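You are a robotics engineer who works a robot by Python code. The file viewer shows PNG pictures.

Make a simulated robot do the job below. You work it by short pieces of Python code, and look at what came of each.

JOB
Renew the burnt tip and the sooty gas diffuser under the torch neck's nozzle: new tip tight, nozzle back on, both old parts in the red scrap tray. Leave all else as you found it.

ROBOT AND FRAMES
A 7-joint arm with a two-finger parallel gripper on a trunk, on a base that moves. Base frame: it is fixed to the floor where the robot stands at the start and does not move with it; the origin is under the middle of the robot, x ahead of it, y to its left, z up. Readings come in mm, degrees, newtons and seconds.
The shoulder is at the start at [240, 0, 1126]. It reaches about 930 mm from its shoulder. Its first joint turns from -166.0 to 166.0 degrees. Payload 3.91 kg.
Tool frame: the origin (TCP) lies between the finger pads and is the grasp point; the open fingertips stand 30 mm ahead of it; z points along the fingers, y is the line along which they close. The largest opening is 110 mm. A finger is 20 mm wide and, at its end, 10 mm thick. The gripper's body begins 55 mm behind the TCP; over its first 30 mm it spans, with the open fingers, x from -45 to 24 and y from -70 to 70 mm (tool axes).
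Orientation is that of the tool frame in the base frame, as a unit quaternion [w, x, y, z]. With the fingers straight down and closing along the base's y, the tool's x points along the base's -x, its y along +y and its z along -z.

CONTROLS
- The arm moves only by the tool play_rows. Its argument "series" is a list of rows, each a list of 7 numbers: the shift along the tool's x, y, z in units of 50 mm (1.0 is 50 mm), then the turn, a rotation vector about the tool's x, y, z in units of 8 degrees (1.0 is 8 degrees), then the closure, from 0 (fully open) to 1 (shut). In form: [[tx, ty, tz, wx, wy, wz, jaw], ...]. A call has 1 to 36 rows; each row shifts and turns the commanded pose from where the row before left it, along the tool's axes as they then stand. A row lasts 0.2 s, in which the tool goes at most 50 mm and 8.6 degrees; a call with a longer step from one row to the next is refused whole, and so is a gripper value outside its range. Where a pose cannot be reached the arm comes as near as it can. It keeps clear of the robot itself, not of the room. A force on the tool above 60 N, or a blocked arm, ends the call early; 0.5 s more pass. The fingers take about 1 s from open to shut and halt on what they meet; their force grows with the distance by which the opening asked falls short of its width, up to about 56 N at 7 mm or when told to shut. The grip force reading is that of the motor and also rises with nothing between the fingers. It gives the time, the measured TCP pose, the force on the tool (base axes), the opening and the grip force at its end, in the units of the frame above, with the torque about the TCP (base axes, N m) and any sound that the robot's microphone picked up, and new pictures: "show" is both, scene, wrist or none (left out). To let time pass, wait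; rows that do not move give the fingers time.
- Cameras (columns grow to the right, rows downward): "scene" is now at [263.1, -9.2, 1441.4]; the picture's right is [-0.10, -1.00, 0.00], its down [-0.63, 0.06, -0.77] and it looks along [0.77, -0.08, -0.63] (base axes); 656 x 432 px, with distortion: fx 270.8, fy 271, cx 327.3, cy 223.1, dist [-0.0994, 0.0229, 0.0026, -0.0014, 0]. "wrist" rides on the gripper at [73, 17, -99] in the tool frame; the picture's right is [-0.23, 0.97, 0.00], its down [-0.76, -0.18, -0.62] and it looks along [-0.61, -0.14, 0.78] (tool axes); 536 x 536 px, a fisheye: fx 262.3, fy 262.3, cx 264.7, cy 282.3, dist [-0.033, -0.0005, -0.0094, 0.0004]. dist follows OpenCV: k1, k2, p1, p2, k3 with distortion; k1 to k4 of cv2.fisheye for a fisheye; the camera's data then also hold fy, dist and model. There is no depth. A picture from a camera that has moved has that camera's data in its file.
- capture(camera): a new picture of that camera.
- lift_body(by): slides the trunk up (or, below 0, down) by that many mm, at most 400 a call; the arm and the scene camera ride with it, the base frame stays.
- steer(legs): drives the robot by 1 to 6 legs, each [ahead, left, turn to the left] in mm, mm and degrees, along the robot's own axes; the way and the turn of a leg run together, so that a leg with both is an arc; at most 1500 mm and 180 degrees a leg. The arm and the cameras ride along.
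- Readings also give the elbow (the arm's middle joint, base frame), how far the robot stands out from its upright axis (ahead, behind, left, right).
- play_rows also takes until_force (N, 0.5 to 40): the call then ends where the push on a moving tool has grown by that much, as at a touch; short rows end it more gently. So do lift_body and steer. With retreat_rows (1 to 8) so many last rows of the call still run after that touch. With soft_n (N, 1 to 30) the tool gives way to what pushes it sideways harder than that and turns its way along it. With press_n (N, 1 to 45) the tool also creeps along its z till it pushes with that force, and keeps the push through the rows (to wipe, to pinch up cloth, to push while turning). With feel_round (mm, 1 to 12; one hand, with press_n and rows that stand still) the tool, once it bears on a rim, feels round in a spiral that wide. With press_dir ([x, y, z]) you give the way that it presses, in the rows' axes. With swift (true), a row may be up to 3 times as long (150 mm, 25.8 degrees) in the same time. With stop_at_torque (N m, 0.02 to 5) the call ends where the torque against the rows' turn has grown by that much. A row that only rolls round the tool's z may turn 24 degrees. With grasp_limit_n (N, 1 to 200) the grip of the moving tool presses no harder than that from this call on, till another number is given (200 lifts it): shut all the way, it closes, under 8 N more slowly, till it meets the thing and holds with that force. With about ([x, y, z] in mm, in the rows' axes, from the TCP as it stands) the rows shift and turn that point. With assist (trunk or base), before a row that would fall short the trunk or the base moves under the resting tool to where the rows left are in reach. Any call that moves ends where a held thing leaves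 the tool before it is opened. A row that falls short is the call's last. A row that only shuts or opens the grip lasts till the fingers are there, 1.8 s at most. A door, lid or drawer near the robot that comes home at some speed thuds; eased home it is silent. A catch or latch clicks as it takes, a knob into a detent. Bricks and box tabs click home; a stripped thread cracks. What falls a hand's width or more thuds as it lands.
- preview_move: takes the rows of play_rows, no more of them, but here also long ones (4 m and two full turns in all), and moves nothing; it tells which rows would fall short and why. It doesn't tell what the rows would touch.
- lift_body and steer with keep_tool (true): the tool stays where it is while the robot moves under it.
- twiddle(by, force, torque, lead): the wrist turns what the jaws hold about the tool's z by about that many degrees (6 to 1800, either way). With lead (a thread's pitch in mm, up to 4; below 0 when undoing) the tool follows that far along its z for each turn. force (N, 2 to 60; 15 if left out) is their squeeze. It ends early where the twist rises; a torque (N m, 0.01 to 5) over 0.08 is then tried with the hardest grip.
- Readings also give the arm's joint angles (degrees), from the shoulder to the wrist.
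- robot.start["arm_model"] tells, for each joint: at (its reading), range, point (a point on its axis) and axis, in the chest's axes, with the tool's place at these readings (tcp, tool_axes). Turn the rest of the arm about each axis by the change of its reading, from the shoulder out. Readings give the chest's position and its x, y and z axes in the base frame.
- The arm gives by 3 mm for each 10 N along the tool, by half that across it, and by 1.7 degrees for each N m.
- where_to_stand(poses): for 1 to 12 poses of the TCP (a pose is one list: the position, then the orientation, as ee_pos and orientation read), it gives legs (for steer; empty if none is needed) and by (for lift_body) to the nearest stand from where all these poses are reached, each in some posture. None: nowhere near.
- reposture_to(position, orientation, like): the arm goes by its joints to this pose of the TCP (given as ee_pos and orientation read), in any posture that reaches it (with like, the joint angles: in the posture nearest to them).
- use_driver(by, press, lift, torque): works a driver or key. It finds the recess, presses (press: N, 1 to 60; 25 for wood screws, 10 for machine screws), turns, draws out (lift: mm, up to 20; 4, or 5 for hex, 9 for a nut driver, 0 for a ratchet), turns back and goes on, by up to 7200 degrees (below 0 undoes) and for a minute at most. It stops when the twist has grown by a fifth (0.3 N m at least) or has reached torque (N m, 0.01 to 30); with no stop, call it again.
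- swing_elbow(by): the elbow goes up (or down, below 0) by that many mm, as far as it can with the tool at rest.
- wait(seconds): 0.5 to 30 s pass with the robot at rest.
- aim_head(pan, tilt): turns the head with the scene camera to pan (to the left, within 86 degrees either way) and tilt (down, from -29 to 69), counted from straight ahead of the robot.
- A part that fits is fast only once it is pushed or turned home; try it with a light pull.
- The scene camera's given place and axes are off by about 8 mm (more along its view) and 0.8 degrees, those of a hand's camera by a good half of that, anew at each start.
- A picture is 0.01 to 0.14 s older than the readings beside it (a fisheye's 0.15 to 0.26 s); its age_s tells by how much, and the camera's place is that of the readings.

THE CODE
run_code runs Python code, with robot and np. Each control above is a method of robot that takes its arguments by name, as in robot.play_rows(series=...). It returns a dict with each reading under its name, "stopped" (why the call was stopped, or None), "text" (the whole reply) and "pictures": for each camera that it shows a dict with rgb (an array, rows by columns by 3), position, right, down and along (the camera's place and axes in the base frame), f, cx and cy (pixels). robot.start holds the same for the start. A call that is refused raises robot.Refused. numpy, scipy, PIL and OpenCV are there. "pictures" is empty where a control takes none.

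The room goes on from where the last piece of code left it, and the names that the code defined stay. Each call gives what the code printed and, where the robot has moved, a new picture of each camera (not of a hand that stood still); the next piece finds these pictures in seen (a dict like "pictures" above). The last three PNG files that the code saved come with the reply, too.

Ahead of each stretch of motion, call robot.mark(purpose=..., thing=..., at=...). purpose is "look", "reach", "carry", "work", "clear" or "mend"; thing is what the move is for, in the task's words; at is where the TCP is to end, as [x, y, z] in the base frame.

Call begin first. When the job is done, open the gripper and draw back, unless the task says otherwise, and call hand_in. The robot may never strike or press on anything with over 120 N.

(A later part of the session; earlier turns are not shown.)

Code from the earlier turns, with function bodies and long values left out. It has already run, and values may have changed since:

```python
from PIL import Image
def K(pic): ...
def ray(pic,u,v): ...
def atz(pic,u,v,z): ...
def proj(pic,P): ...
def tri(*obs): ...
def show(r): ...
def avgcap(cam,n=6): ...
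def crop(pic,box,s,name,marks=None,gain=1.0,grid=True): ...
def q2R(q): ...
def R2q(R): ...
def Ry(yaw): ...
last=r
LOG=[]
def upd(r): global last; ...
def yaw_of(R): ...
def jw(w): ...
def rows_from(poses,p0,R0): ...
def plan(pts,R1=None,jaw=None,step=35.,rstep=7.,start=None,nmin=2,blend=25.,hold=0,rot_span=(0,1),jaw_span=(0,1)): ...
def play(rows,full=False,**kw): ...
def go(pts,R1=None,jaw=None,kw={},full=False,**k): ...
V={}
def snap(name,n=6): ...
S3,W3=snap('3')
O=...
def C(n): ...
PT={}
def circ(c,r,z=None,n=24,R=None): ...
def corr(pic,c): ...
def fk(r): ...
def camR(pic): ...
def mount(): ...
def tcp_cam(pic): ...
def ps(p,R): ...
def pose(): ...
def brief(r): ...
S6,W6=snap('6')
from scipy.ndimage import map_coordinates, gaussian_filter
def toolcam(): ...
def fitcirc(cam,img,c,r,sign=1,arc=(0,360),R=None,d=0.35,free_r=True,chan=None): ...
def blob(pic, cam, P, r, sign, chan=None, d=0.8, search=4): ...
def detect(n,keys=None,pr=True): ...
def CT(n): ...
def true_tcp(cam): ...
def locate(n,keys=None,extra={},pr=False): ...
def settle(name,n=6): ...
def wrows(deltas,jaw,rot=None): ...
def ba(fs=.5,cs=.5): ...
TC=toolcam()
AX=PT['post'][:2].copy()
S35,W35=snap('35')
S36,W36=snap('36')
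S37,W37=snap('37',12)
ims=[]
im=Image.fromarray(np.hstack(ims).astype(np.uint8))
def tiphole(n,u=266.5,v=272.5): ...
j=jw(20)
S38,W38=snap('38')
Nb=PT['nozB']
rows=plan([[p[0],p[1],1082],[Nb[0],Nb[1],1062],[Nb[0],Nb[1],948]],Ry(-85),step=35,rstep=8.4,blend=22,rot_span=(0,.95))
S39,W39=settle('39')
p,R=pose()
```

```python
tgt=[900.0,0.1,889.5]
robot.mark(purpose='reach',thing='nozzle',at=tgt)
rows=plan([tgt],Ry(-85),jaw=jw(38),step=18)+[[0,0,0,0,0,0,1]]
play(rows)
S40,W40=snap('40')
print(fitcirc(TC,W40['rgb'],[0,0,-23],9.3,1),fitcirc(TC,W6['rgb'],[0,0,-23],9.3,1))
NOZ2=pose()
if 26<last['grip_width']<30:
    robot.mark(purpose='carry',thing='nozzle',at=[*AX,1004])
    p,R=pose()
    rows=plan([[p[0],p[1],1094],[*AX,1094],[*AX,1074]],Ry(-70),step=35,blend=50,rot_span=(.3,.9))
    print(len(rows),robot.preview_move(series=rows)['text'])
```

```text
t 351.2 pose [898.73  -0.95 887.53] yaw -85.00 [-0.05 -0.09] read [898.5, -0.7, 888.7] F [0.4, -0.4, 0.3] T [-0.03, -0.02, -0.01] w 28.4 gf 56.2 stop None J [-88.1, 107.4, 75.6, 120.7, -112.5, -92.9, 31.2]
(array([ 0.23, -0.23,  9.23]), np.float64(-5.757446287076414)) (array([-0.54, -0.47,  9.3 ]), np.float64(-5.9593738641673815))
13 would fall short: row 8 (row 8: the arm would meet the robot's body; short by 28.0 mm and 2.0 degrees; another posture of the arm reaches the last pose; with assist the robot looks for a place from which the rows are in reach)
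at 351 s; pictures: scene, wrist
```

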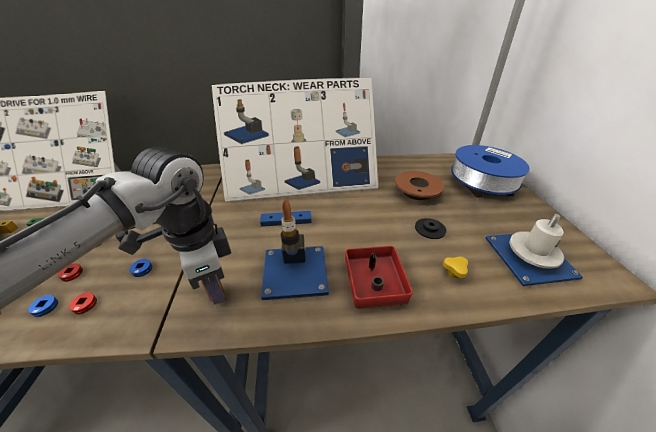

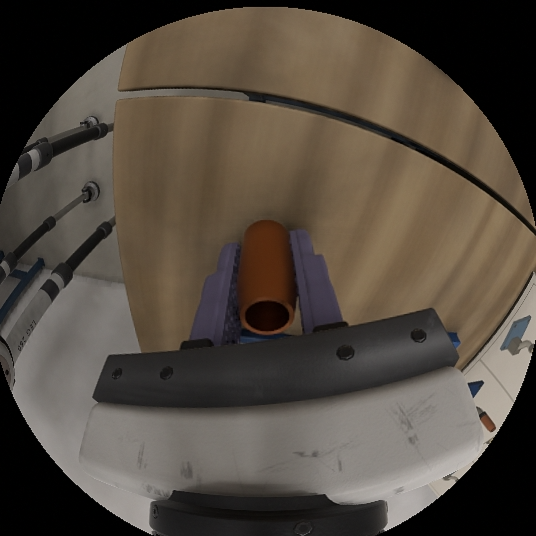

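```python
p,R=pose()
for yaw,span in [(-85,(0,1)),(-100,(.05,.5)),(-110,(.05,.5)),(-64,(.05,.4))]:
    for pts in ([[p[0],p[1],1088],[*AX,1088],[*AX,1074]],[[p[0],p[1],940],[892,-55,1086],[*AX,1086],[*AX,1074]]):
        rows=plan(pts,Ry(yaw),step=35,blend=45,rot_span=span)
        print(yaw,len(pts),len(rows),robot.preview_move(series=rows+[[0,0,.35,0,0,0,1]]*4)['text'][:150])
```

```text
-85 3 13 would fall short: row 8 (row 8: the arm would meet the robot's body; short by 10.0 mm and 0.0 degrees; another posture of the arm reaches the last pos
-85 4 11 every row is in reach
-100 3 13 would fall short: row 8 (row 8: the arm would meet the robot's body; short by 11.0 mm and 0.0 degrees; another posture of the arm reaches the last pos
-100 4 11 every row is in reach
-110 3 13 would fall short: row 8 (row 8: the arm would meet the robot's body; short by 11.0 mm and 0.0 degrees; another posture of the arm reaches the last pos
-110 4 11 every row is in reach
-64 3 13 would fall short: row 8 (row 8: the arm would meet the robot's body; short by 11.0 mm and 0.0 degrees; another posture of the arm reaches the last pos
-64 4 11 every row is in reach
at 351 s; pictures: scene, wrist
```

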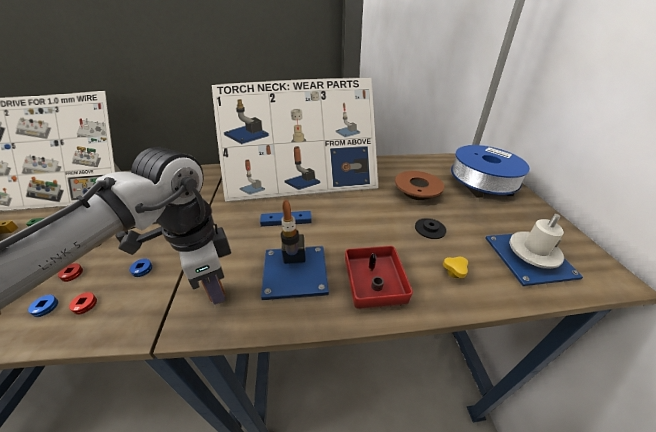

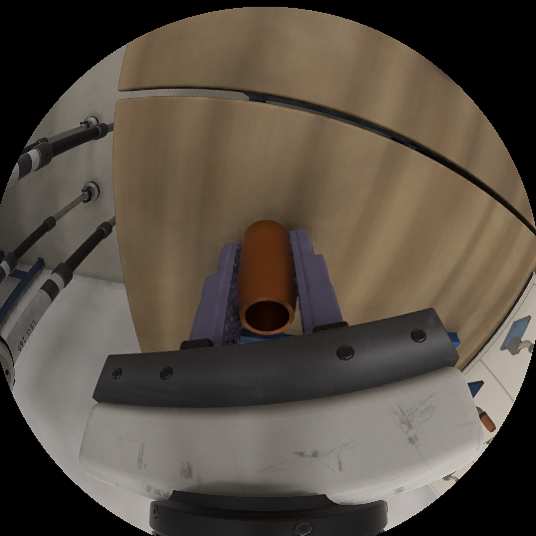

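```python
robot.mark(purpose='carry',thing='nozzle',at=[*AX,1074])
rows=plan([[p[0],p[1],940],[892,-55,1086],[*AX,1086],[*AX,1074]],Ry(-85),step=32,blend=45)
pv=robot.preview_move(series=rows)['text']; print(pv)
if pv.startswith('every'):
    play(rows)
    S41,W41=settle('41')
    p,R=locate('W41',['NL','NR','FL','FR','hole'])
    print('axis in tool',[R.inv().apply(np.r_[AX,z]-p) for z in (1025,975)])
    print(fitcirc(TC,W41['rgb'],[0,0,-23],9.3,1))
    crop(W41,(230,160,305,260),11,'b.png',gain=1.3,marks=proj(CT('W41'),np.vstack([circ(AX,10,975.5),circ(AX,14,962)])))
    crop(S41,(255,150,320,245),11,'a.png',gain=1.3)
print('W6',ps(*true_tcp(CT('W6'))),'enc',ps(*V['W6']['tcp']))
```

```text
every row is in reach
t 354.1 pose [ 879.15 -141.08 1074.86] yaw -84.96 [-0.13 -0.11] read [878.2, -139.6, 1076.1] F [1.1, -0.2, -1.2] T [0.0, 0.03, -0.01] w 28.4 gf 56.2 stop None J [-64.7, 119.2, 58.5, 101.8, -127.6, -110.3, 14.2]
mean F [-0.3, 0.11, -0.81] T [0.03, 0.0, 0.02] w 28.4 gf 56.4 [ 879.25 -140.94 1075.01] yaw -84.97 [-0.13 -0.14] False
W41 ['NL', 'NR', 'FL', 'FR', 'hole'] cost 2.0 true [ 879.77 -140.53 1075.94] yaw -84.95 [-0.11 -0.15] | enc [ 879.25 -140.94 1075.01] yaw -84.97 [-0.13 -0.14]
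axis in tool [array([-1.27,  0.27, 50.95]), array([ -1.15,   0.39, 100.95])]
(array([ 0.24, -0.28,  9.24]), np.float64(-6.064263117206469))
W6 [ 880.82 -142.17 1003.52] yaw -85.10 [-0.21  0.18] enc [ 881.82 -142.45 1003.75] yaw -85.03 [-0.1   0.13]
at 355 s; pictures: scene, wrist, b.png, a.png
```

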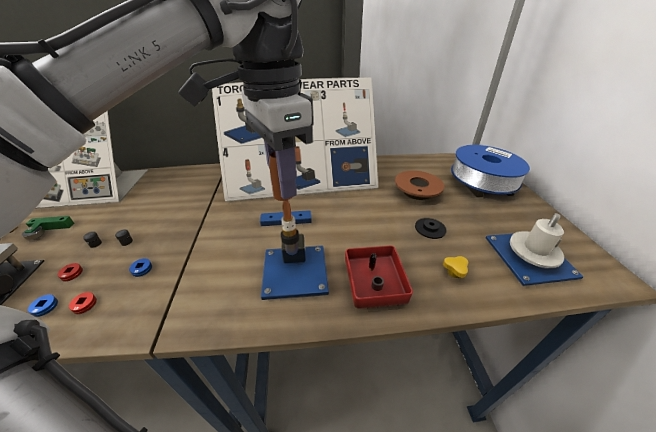

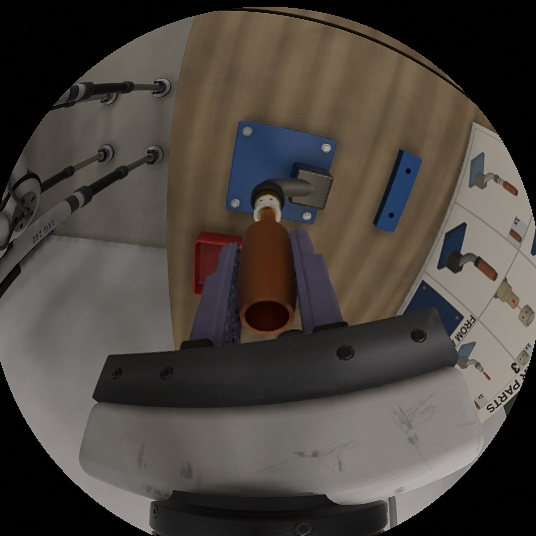

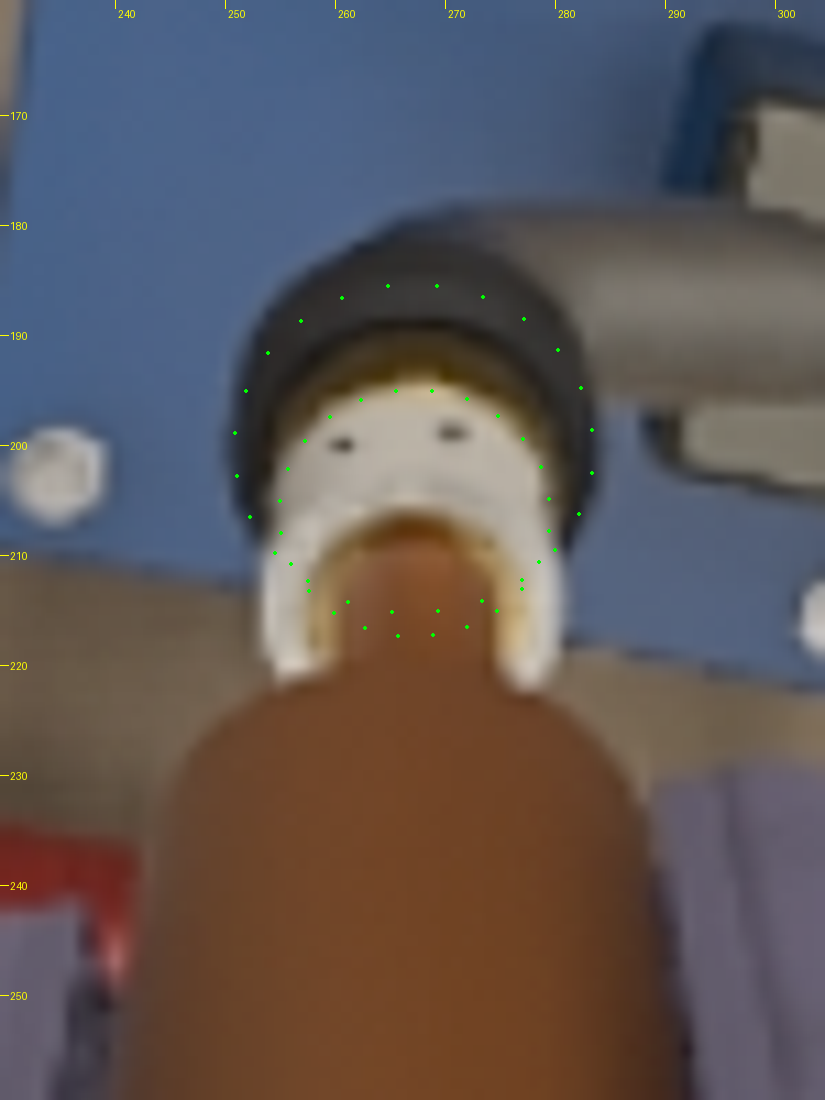

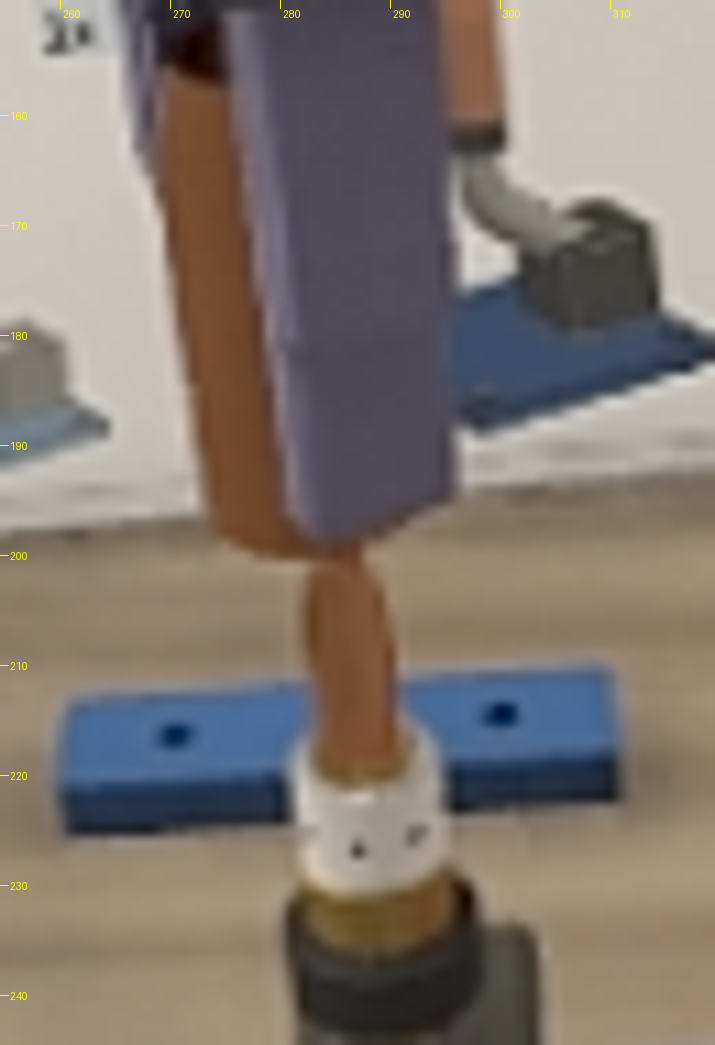

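```python
robot.mark(purpose='carry',thing='nozzle',at=[880.5,-142.5,1004])
p,R=pose()
play(plan([p+[0.9,-1.8,-37.5]],Ry(-85),step=10))
S42,W42=settle('42')
p,R=locate('W42',['NL','NR','FL','FR','hole'])
print('axis in tool',[R.inv().apply(np.r_[AX,z]-p) for z in (1025,975)])
crop(W42,(230,170,305,260),11,'b.png',gain=1.3,marks=proj(CT('W42'),np.vstack([circ(AX,10,975.5),circ(AX,14,962)])))
crop(S42,(255,160,320,255),11,'a.png',gain=1.3)
```

```text
t 356.1 pose [ 880.67 -142.62 1037.2 ] yaw -85.03 [0.05 0.38] read [879.0, -142.6, 1039.6] F [0.7, -0.5, -1.9] T [-0.02, -0.01, 0.0] w 28.4 gf 55.8 stop None J [-65.2, 116.6, 61.2, 107.0, -125.1, -106.7, 12.7]
mean F [0.33, -0.13, -1.42] T [-0.01, 0.03, -0.01] w 28.4 gf 56.5 [ 880.75 -142.48 1037.54] yaw -85.03 [0.03 0.35] False
W42 ['NL', 'NR', 'FL', 'FR', 'hole'] cost 1.6 true [ 881.04 -142.53 1038.69] yaw -85.01 [0.   0.21] | enc [ 880.75 -142.48 1037.54] yaw -85.03 [0.03 0.35]
axis in tool [array([ 0.67, -0.94, 13.7 ]), array([ 0.48, -0.96, 63.7 ])]
at 357 s; pictures: scene, wrist, b.png, a.png
```

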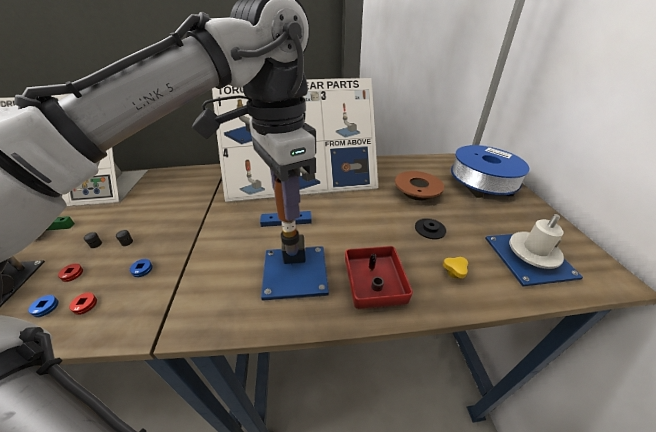

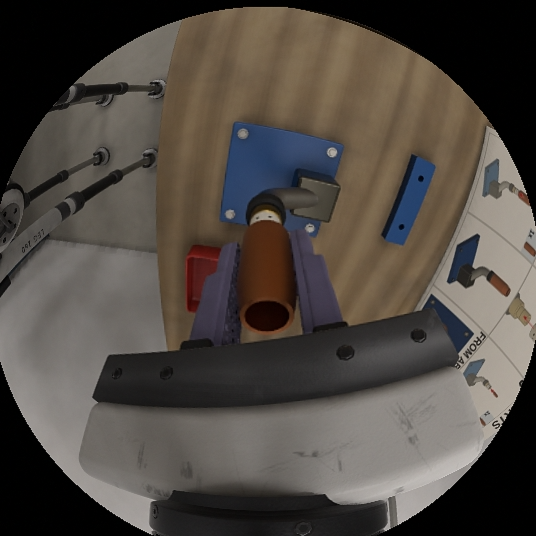

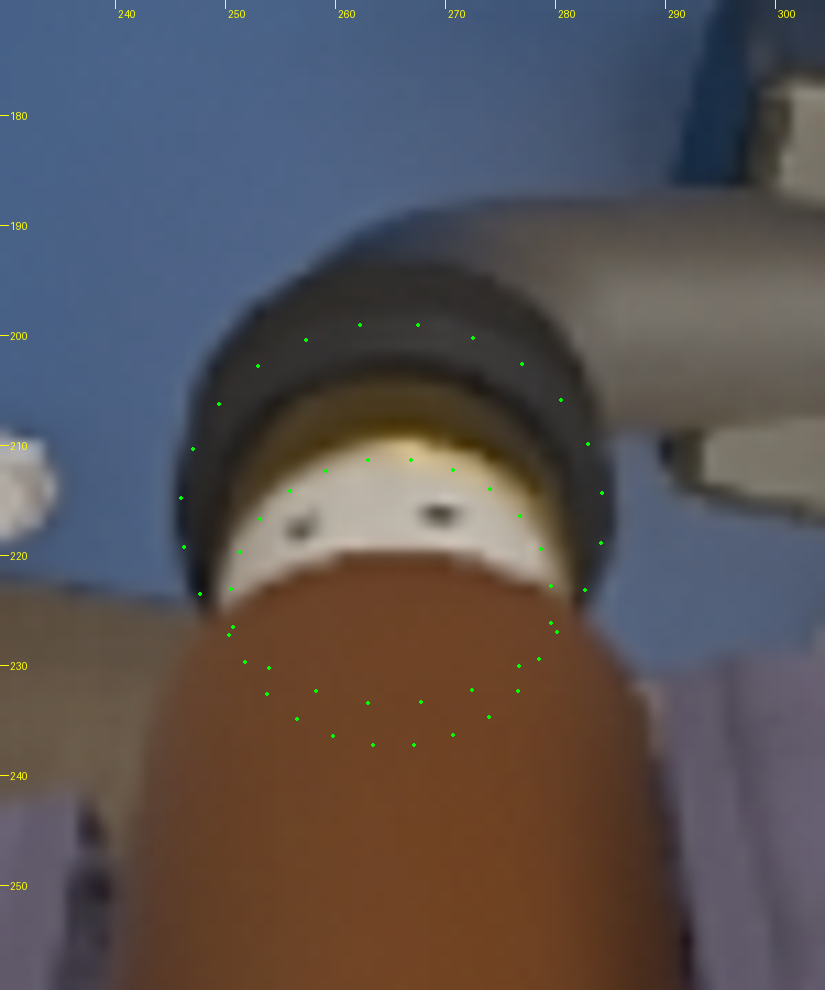

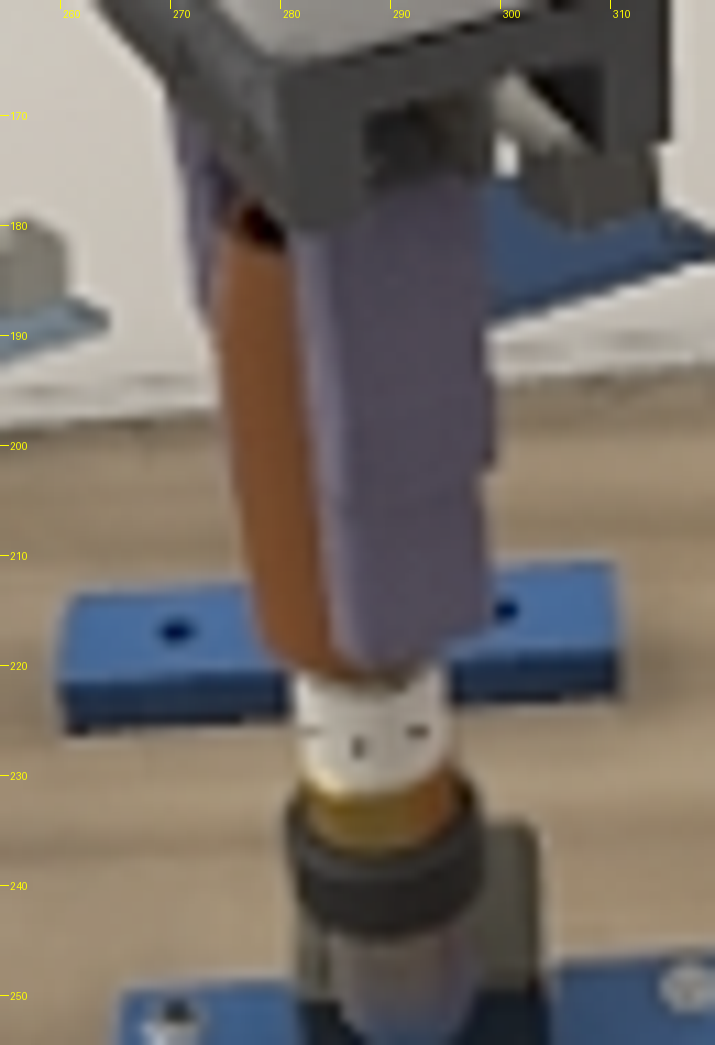

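```python
robot.mark(purpose='carry',thing='nozzle',at=[880.5,-142.5,1004])
play(wrows([[-0.45,0,-3]]+[[0,0,-3]]*12,1),until_force=5,full=True)
S43,W43=settle('43')
p,R=locate('W43',['NL','NR','FL','FR','hole'])
print('axis in tool',[R.inv().apply(np.r_[AX,z]-p) for z in (1025,975)])
print(fitcirc(TC,W43['rgb'],[0,0,-23],9.3,1))
crop(W43,(225,180,310,345),6,'b.png',gain=1.3)
crop(S43,(255,170,320,265),11,'a.png',gain=1.3)
```

```text
clock: 359.3
ee_pos: [879.6, -141.3, 1013.0]
orientation: [0.002, 0.675, 0.738, 0.003]
wrist_force: [2.3, -0.7, -1.4]
torque: [-0.06, -0.1, 0.02]
grip_width: 28.4
gripper_force: 56.1
joint angles: [-66.1, 115.0, 62.7, 110.4, -123.4, -104.0, 11.9]
elbow: [750.2, 178.2, 1110.9]
joints allow a turn about the tool's z of: [160.0, -30.0]
trunk travel left (down, up): [-460.0, 223.0]
robot x, y, heading: [281.6, 38.7, -18.4]
stands out: [683.0, 340.0, 351.0, 340.0]
chest position: [415.9, -5.0, 944.5]
chest axes: [[0.949, -0.3153, -0.0003], [0.3153, 0.949, 0.0], [0.0003, -0.0001, 1.0]]
head pan, tilt: [-5.6, 39.4]
stopped in row 11: the force on the tool changed by as much as was asked; the commanded pose now lies on the row's line, as far along as the tool got
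t 359.3 pose [ 879.72 -144.03 1011.21] yaw -84.93 [0.35 0.1 ] read [879.6, -141.3, 1013.0] F [2.3, -0.7, -1.4] T [-0.06, -0.1, 0.02] w 28.4 gf 56.1 stop stopped in row 11: the force on the tool changed by as much as was asked; the commanded pose now lies on the row's line, as far along as the tool got J [-66.1, 115.0, 62.7, 110.4, -123.4, -104.0, 11.9]
mean F [2.66, -1.05, -1.29] T [-0.05, -0.13, -0.02] w 28.4 gf 55.7 [ 879.74 -143.95 1011.13] yaw -84.93 [0.36 0.09] False
W43 ['NL', 'NR', 'FL', 'FR', 'hole'] cost 4.6 true [ 880.22 -142.99 1012.04] yaw -85.00 [0.39 0.1 ] | enc [ 879.74 -143.95 1011.13] yaw -84.93 [0.36 0.09]
axis in tool [array([  1.12,   0.01, -12.96]), array([ 1.06, -0.33, 37.04])]
(array([ 0.27, -0.29,  9.25]), np.float64(-5.900067067395826))
at 360 s; pictures: scene, wrist, b.png, a.png
```

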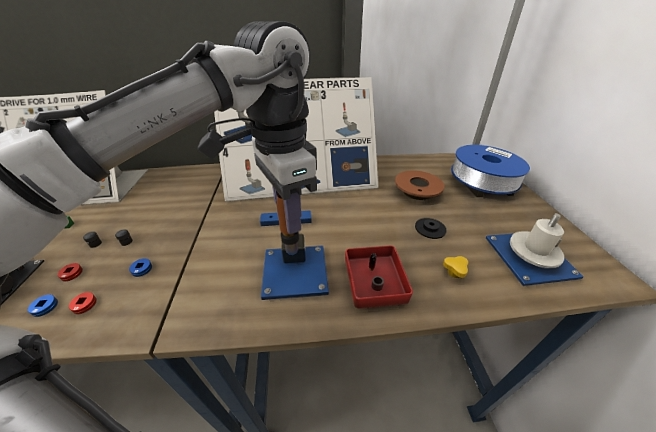

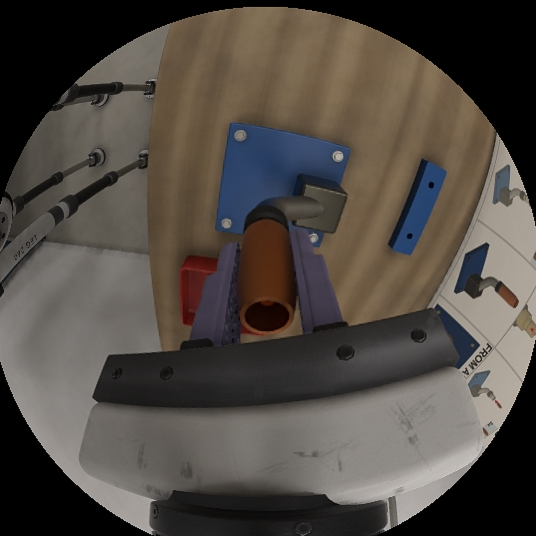

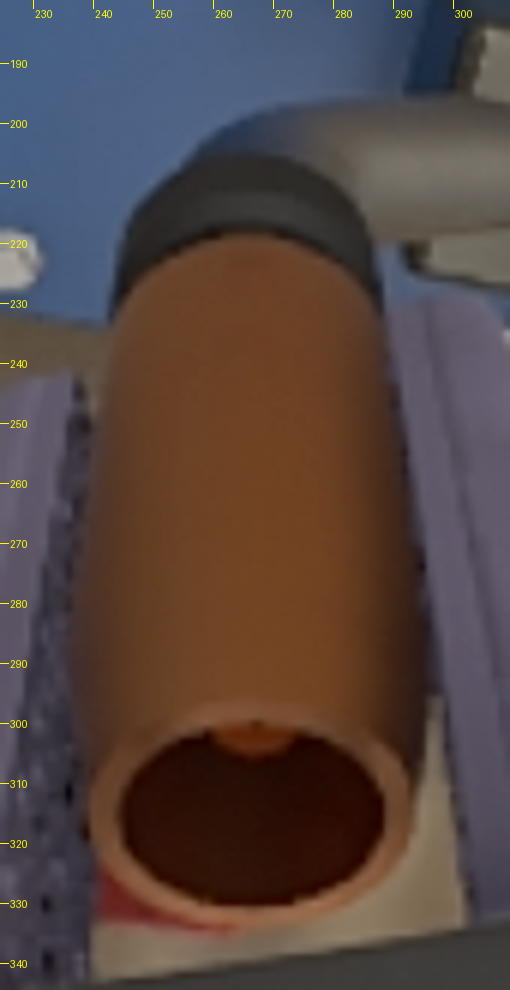

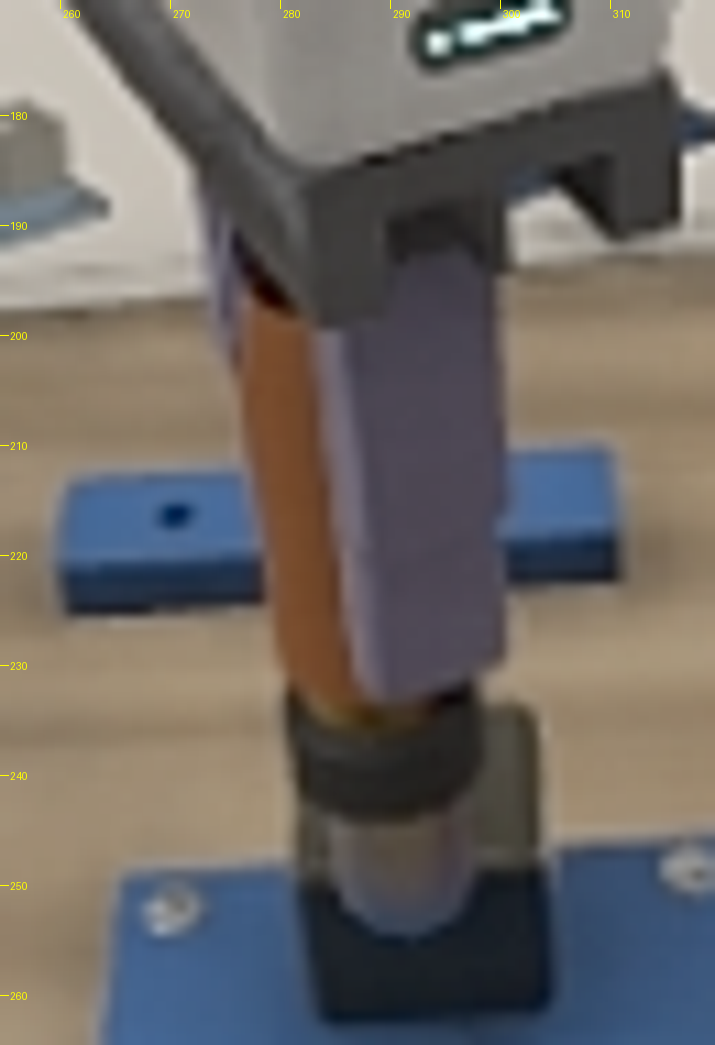

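```python
robot.mark(purpose='work',thing='nozzle',at=[880.5,-143,1003])
play(wrows([[0.4,0,-2]]+[[0,0,-2]]*9,1),until_force=32,full=True)
S44,W44=settle('44')
p,R=locate('W44',['NL','NR','FL','hole'])
f=fitcirc(TC,W44['rgb'],[0,0,-23],9.3,1); print(f)
print('top',p+R.apply([f[0][0],f[0][1],-23]))
p6,R6=true_tcp(CT('W6')); print('top at first',p6+R6.apply([-.54,-.47,-23]))
a=Image.fromarray(np.hstack([W6['rgb'][190:345,225:310],W44['rgb'][190:345,225:310]])); a=a.point(lambda v:255*(v/255)**.7); a.resize((a.width*6,a.height*6),Image.BICUBIC).save('b.png')
a=Image.fromarray(np.hstack([S6['rgb'][190:265,265:315],S44['rgb'][190:265,265:315]])); a.resize((a.width*11,a.height*11),Image.BICUBIC).save('a.png')
```

```text
clock: 362.0
ee_pos: [879.2, -141.6, 1004.7]
orientation: [0.004, 0.676, 0.737, 0.003]
wrist_force: [2.8, -1.5, 23.3]
torque: [-0.05, 0.08, 0.04]
grip_width: 28.4
gripper_force: 55.5
joint angles: [-66.1, 113.8, 63.3, 111.4, -122.4, -103.4, 11.6]
elbow: [752.0, 180.4, 1105.5]
joints allow a turn about the tool's z of: [160.0, -30.0]
trunk travel left (down, up): [-460.0, 223.0]
robot x, y, heading: [281.6, 38.7, -18.4]
stands out: [683.0, 340.0, 354.0, 340.0]
chest position: [415.7, -5.0, 944.6]
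chest axes: [[0.949, -0.3154, 0.0014], [0.3154, 0.949, 0.0001], [-0.0014, 0.0003, 1.0]]
head pan, tilt: [-5.6, 39.4]
heard: snap
t 362.0 pose [ 879.24 -142.64 1003.72] yaw -85.01 [ 0.42 -0.15] read [879.2, -141.6, 1004.7] F [2.8, -1.5, 23.3] T [-0.05, 0.08, 0.04] w 28.4 gf 55.5 stop None J [-66.1, 113.8, 63.3, 111.4, -122.4, -103.4, 11.6]
mean F [2.34, -2.24, 23.44] T [-0.04, 0.05, 0.03] w 28.4 gf 55.8 [ 879.29 -142.66 1003.74] yaw -85.01 [ 0.39 -0.16] False
W44 ['NL', 'NR', 'FL', 'hole'] cost 1.0 true [ 880.27 -142.59 1003.77] yaw -84.98 [ 0.44 -0.18] | enc [ 879.29 -142.66 1003.74] yaw -85.01 [ 0.39 -0.16]
(array([ 0.23, -0.31,  9.25]), np.float64(-6.056114458417151))
top [ 879.77 -142.32 1026.76]
top at first [ 880.49 -142.82 1026.52]
at 363 s; pictures: scene, wrist, b.png, a.png
```

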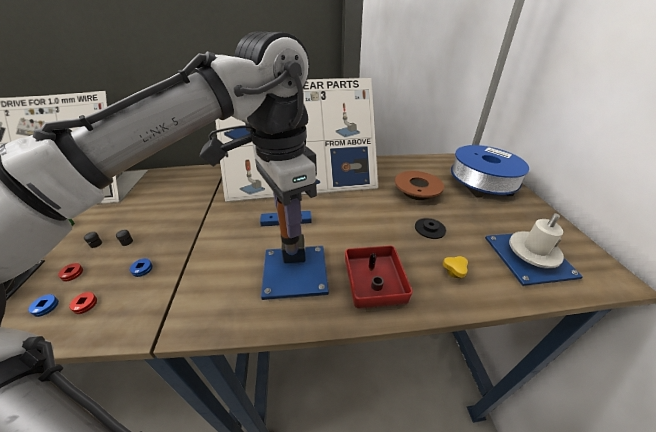

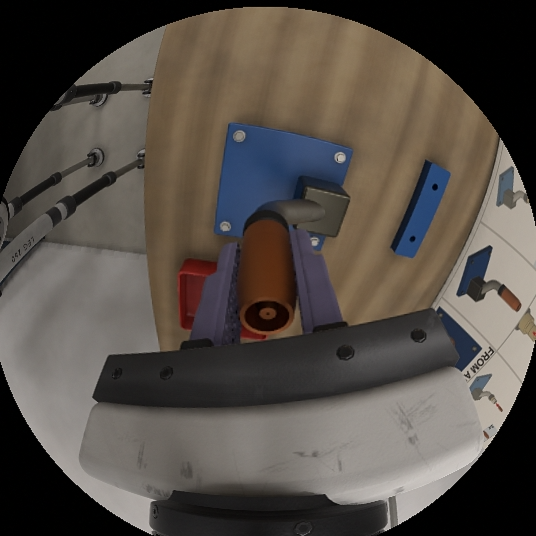

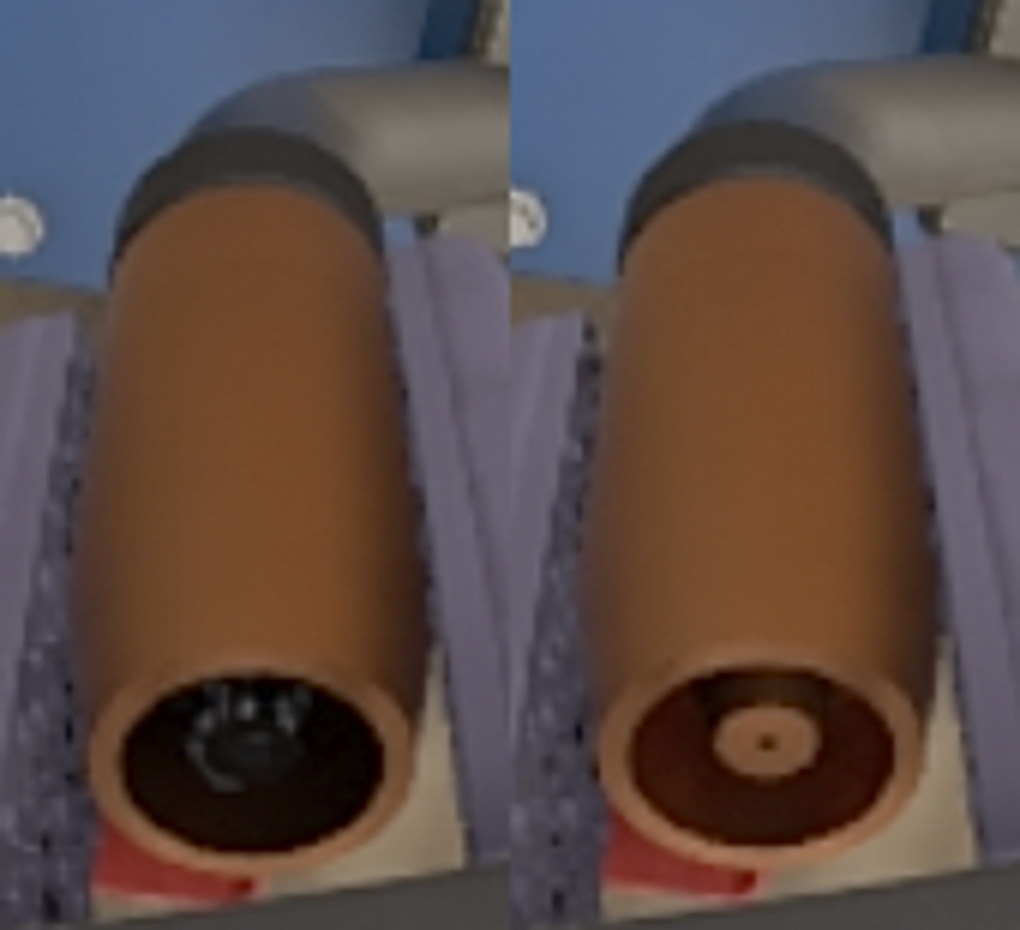

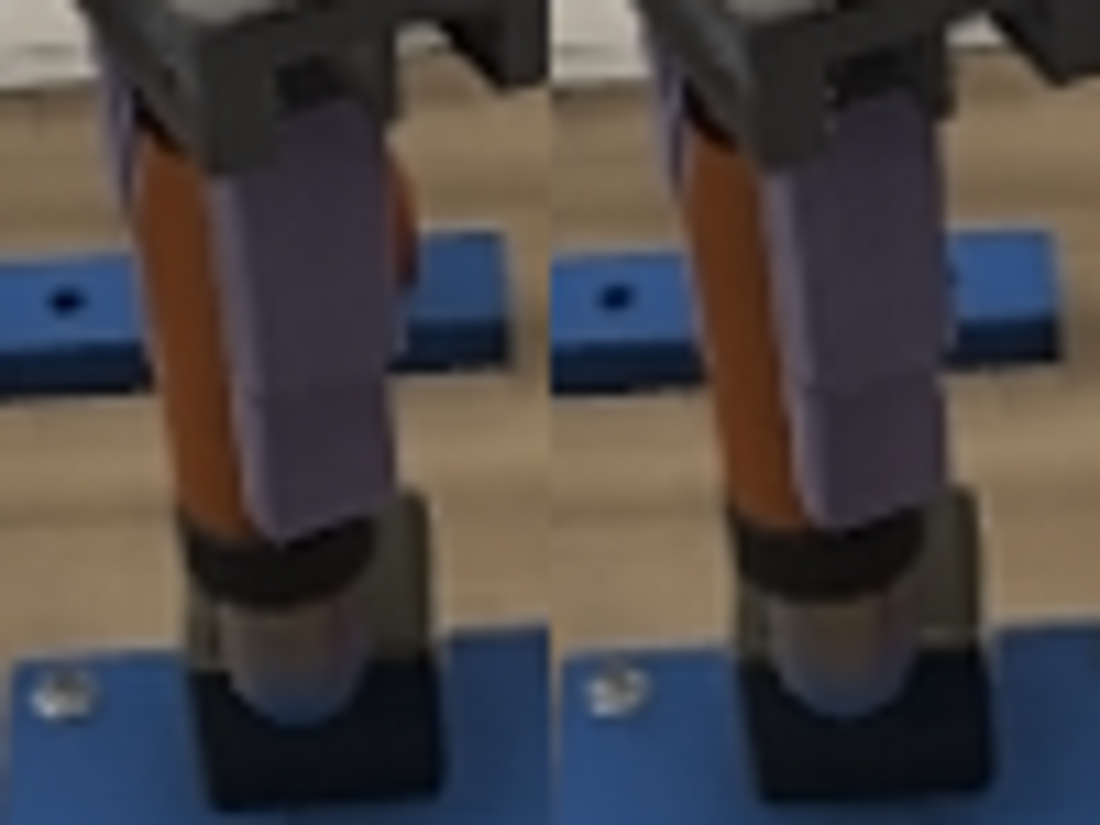

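```python
robot.mark(purpose='work',thing='nozzle',at=[880,-142.6,1004])
r=play([[0,0,-3/50,0,0,0,1]])
for i in range(4):
    fz=r['wrist_force'][2]
    if fz<-3.2: break
    d=float(np.clip((fz+4.5)/3.3,1.2,6))
    r=play([[0,0,-d/100,0,0,0,1]]*2+[[0,0,0,0,0,0,1]]*2); print(d,r.get('mean force'),'heard' in r['text'])
    if pose()[0][2]>1008: break
S45,W45=snap('45')
p,R=locate('W45',['NL','NR','FL','hole'])
print(tiphole('W44',268,313),tiphole('W45',268,313),fitcirc(TC,W45['rgb'],[0,0,-23],9.3,1))
```

```text
t 362.9 pose [ 879.3  -142.62 1003.72] yaw -85.01 [ 0.34 -0.14] read [879.3, -141.6, 1004.6] F [1.4, -1.7, 17.4] T [-0.05, 0.06, -0.02] w 28.4 gf 56.1 stop None J [-66.0, 113.8, 63.3, 111.4, -122.4, -103.5, 11.6]
t 363.8 pose [ 879.7  -141.73 1003.07] yaw -84.91 [ 0.32 -0.02] read [879.3, -141.6, 1004.6] F [2.0, -4.1, 1.2] T [-0.08, -0.04, 0.02] w 28.4 gf 55.7 stop None J [-66.1, 113.8, 63.1, 111.4, -122.5, -103.6, 11.5]
6.0 [2.47, -4.02, 0.89] False
t 364.7 pose [ 879.74 -141.83 1003.12] yaw -84.91 [0.28 0.1 ] read [879.4, -141.7, 1004.6] F [-0.7, -0.3, 0.4] T [-0.11, -0.05, 0.0] w 28.4 gf 56.0 stop None J [-66.0, 113.8, 63.2, 111.3, -122.5, -103.7, 11.5]
1.7272727272727275 [0.29, -0.09, -0.59] False
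t 365.6 pose [ 879.82 -142.78 1004.14] yaw -84.90 [0.27 0.01] read [879.4, -141.7, 1004.6] F [3.0, 0.0, -5.3] T [-0.11, -0.03, -0.03] w 28.4 gf 56.4 stop None J [-66.0, 113.8, 63.1, 111.4, -122.5, -103.8, 11.4]
1.484848484848485 [2.52, -1.4, -4.96] False
W45 ['NL', 'NR', 'FL', 'hole'] cost 1.6 true [ 880.55 -142.71 1003.97] yaw -84.97 [ 0.22 -0.01] | enc [ 879.82 -142.78 1004.14] yaw -84.90 [0.27 0.01]
(np.float64(267.45222929936307), np.float64(313.4005661712668)) (np.float64(266.9027105517909), np.float64(313.1945788964182)) (array([ 0.24, -0.31,  9.26]), np.float64(-6.07732996416688))
at 366 s; pictures: scene, wrist
```

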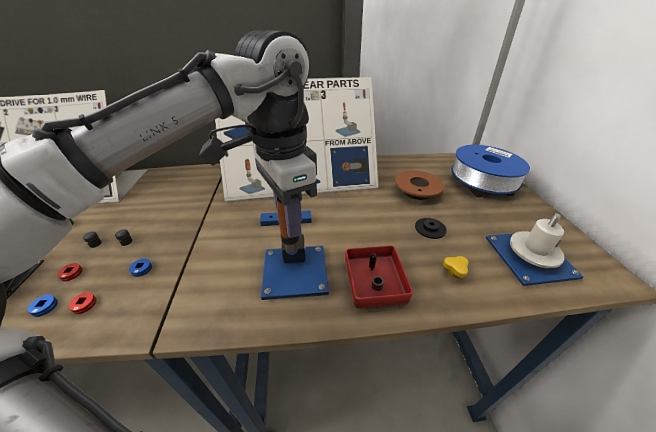

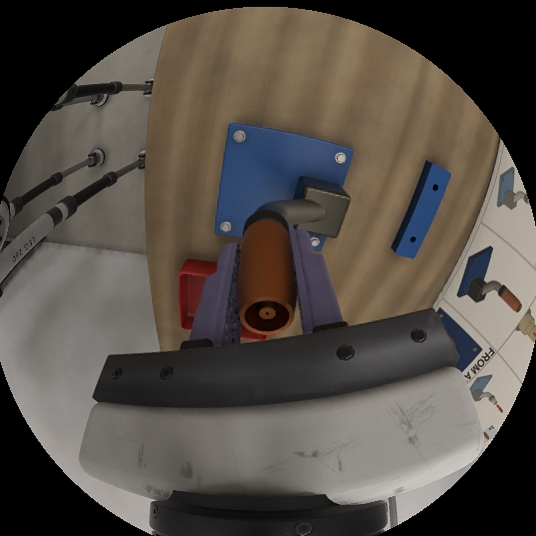

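```python
tgt=[860,-215,1105]
robot.mark(purpose='clear',thing='nozzle',at=tgt)
play([[0,0,1.5/50,0,0,0,jw(60)],[0,0,0,0,0,0,jw(60)]])
p,R=pose()
rows=plan([[p[0],p[1],1092],tgt],Ry(-85),jaw=0,step=30,blend=25)
pv=robot.preview_move(series=rows)['text']; print(pv)
if pv.startswith('every'):
    play(rows,full=True)
    S46,W46=settle('46')
    a=Image.fromarray(np.vstack([S3['rgb'][150:320,0:600],S46['rgb'][150:320,0:600]])); a.resize((int(a.width*2.5),int(a.height*2.5)),Image.BICUBIC).save('a.png')
    a=Image.fromarray(np.hstack([S3['rgb'][185:315,255:330],S46['rgb'][185:315,255:420]])); a.resize((a.width*6,a.height*6),Image.BICUBIC).save('b.png')
print([ (x['clock'],x['text'].split('heard:')[1].split('\n')[0]) for x in LOG if 'heard:' in x['text']])
```

```text
t 366.5 pose [ 878.85 -143.02 1003.79] yaw -84.95 [0.33 0.04] read [878.6, -141.0, 1003.8] F [0.1, 0.7, 0.0] T [-0.03, 0.01, -0.02] w 60.4 gf 0.1 stop None J [-66.1, 113.7, 63.0, 111.5, -122.5, -103.8, 11.3]
every row is in reach
clock: 368.4
ee_pos: [859.3, -210.5, 1103.5]
orientation: [-0.002, 0.675, 0.738, 0.002]
wrist_force: [-1.2, 0.0, -0.2]
torque: [-0.03, 0.01, 0.02]
grip_width: 109.9
gripper_force: 0.2
joint angles: [-52.5, 123.2, 59.5, 96.0, -129.2, -111.7, 6.0]
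elbow: [768.3, 100.2, 1159.9]
joints allow a turn about the tool's z of: [160.0, -170.0]
trunk travel left (down, up): [-460.0, 223.0]
robot x, y, heading: [281.6, 38.7, -18.4]
stands out: [695.0, 340.0, 340.0, 340.0]
chest position: [415.9, -5.0, 944.9]
chest axes: [[0.949, -0.3153, -0.0001], [0.3153, 0.949, -0.0001], [0.0001, 0.0001, 1.0]]
head pan, tilt: [-5.6, 39.4]
t 368.4 pose [ 859.63 -213.49 1104.13] yaw -84.93 [-0.05  0.29] read [859.3, -210.5, 1103.5] F [-1.2, 0.0, -0.2] T [-0.03, 0.01, 0.02] w 109.9 gf 0.2 stop None J [-52.5, 123.2, 59.5, 96.0, -129.2, -111.7, 6.0]
mean F [-0.13, -0.25, -0.28] T [0.01, -0.02, 0.0] w 109.9 gf 0.2 [ 859.25 -213.49 1104.4 ] yaw -84.95 [-0.02  0.24] False
[(15.0, ' pop'), (362.0, ' snap')]
at 369 s; pictures: scene, wrist, a.png, b.png
```

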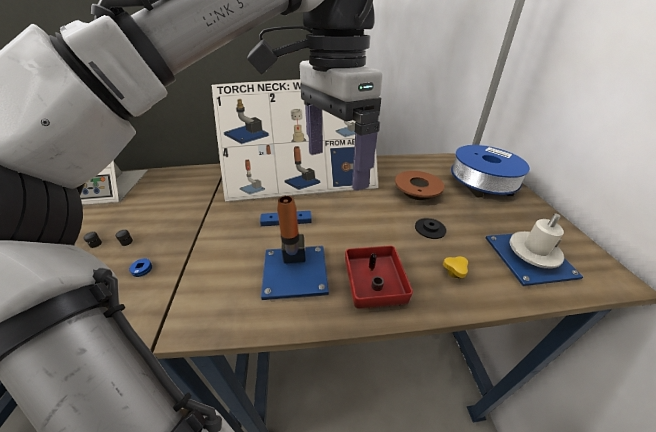

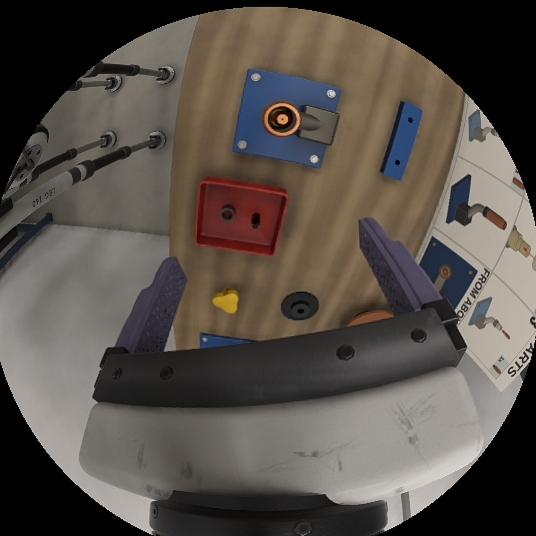

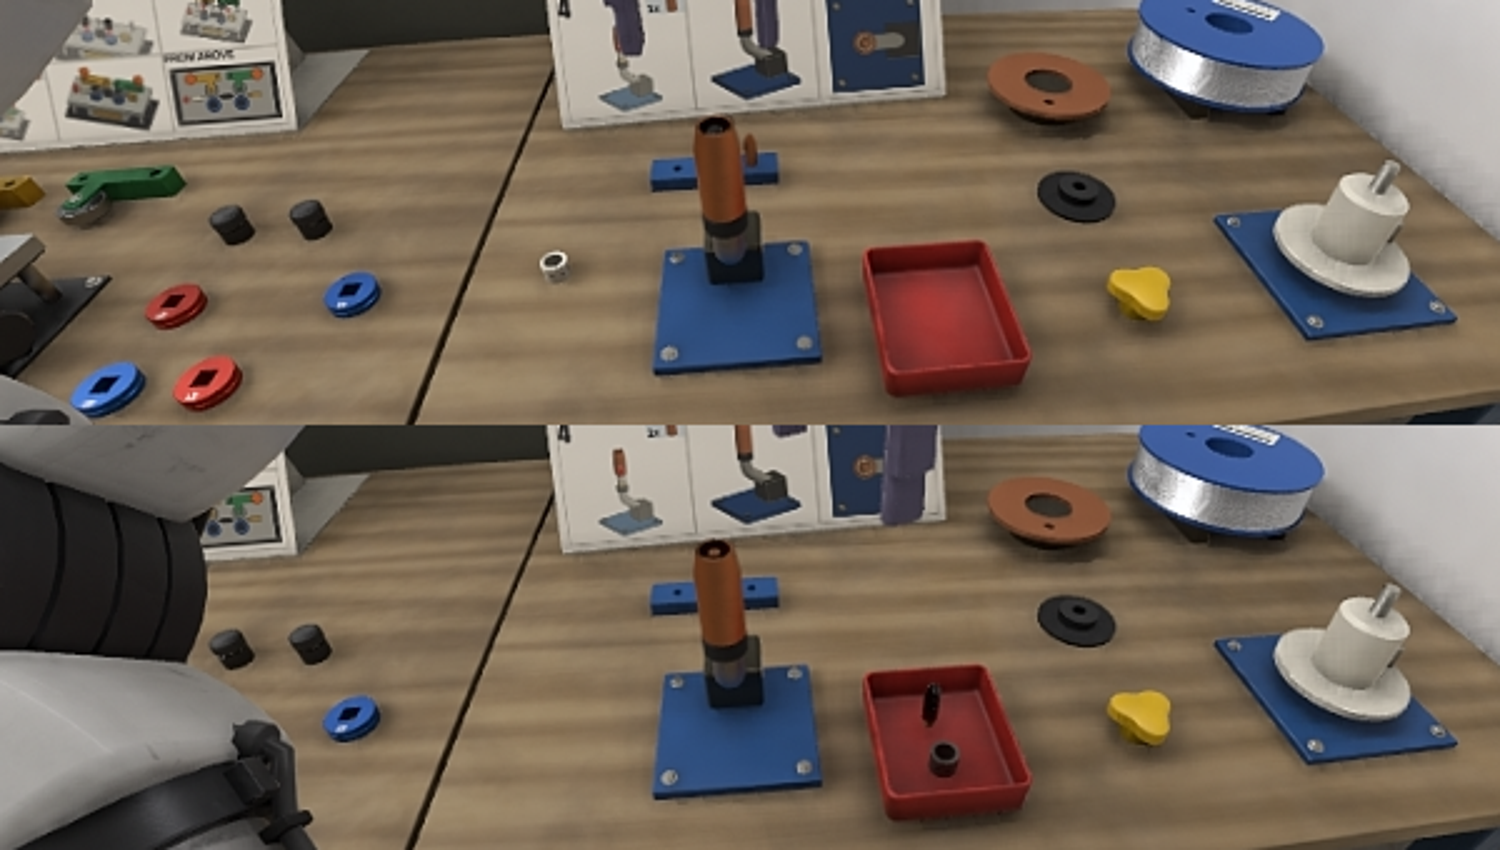

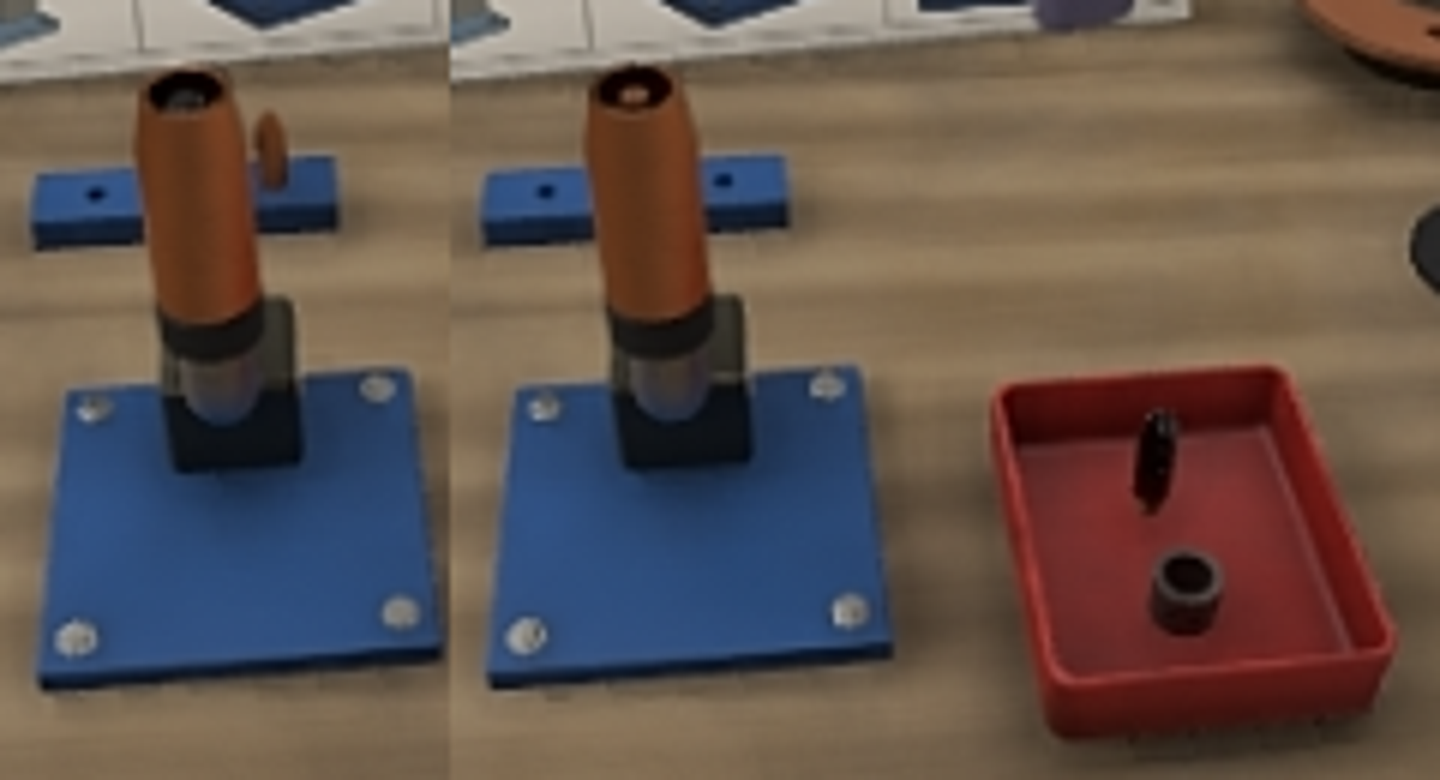

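Request:
hand_in()

```text
Handed in.
```

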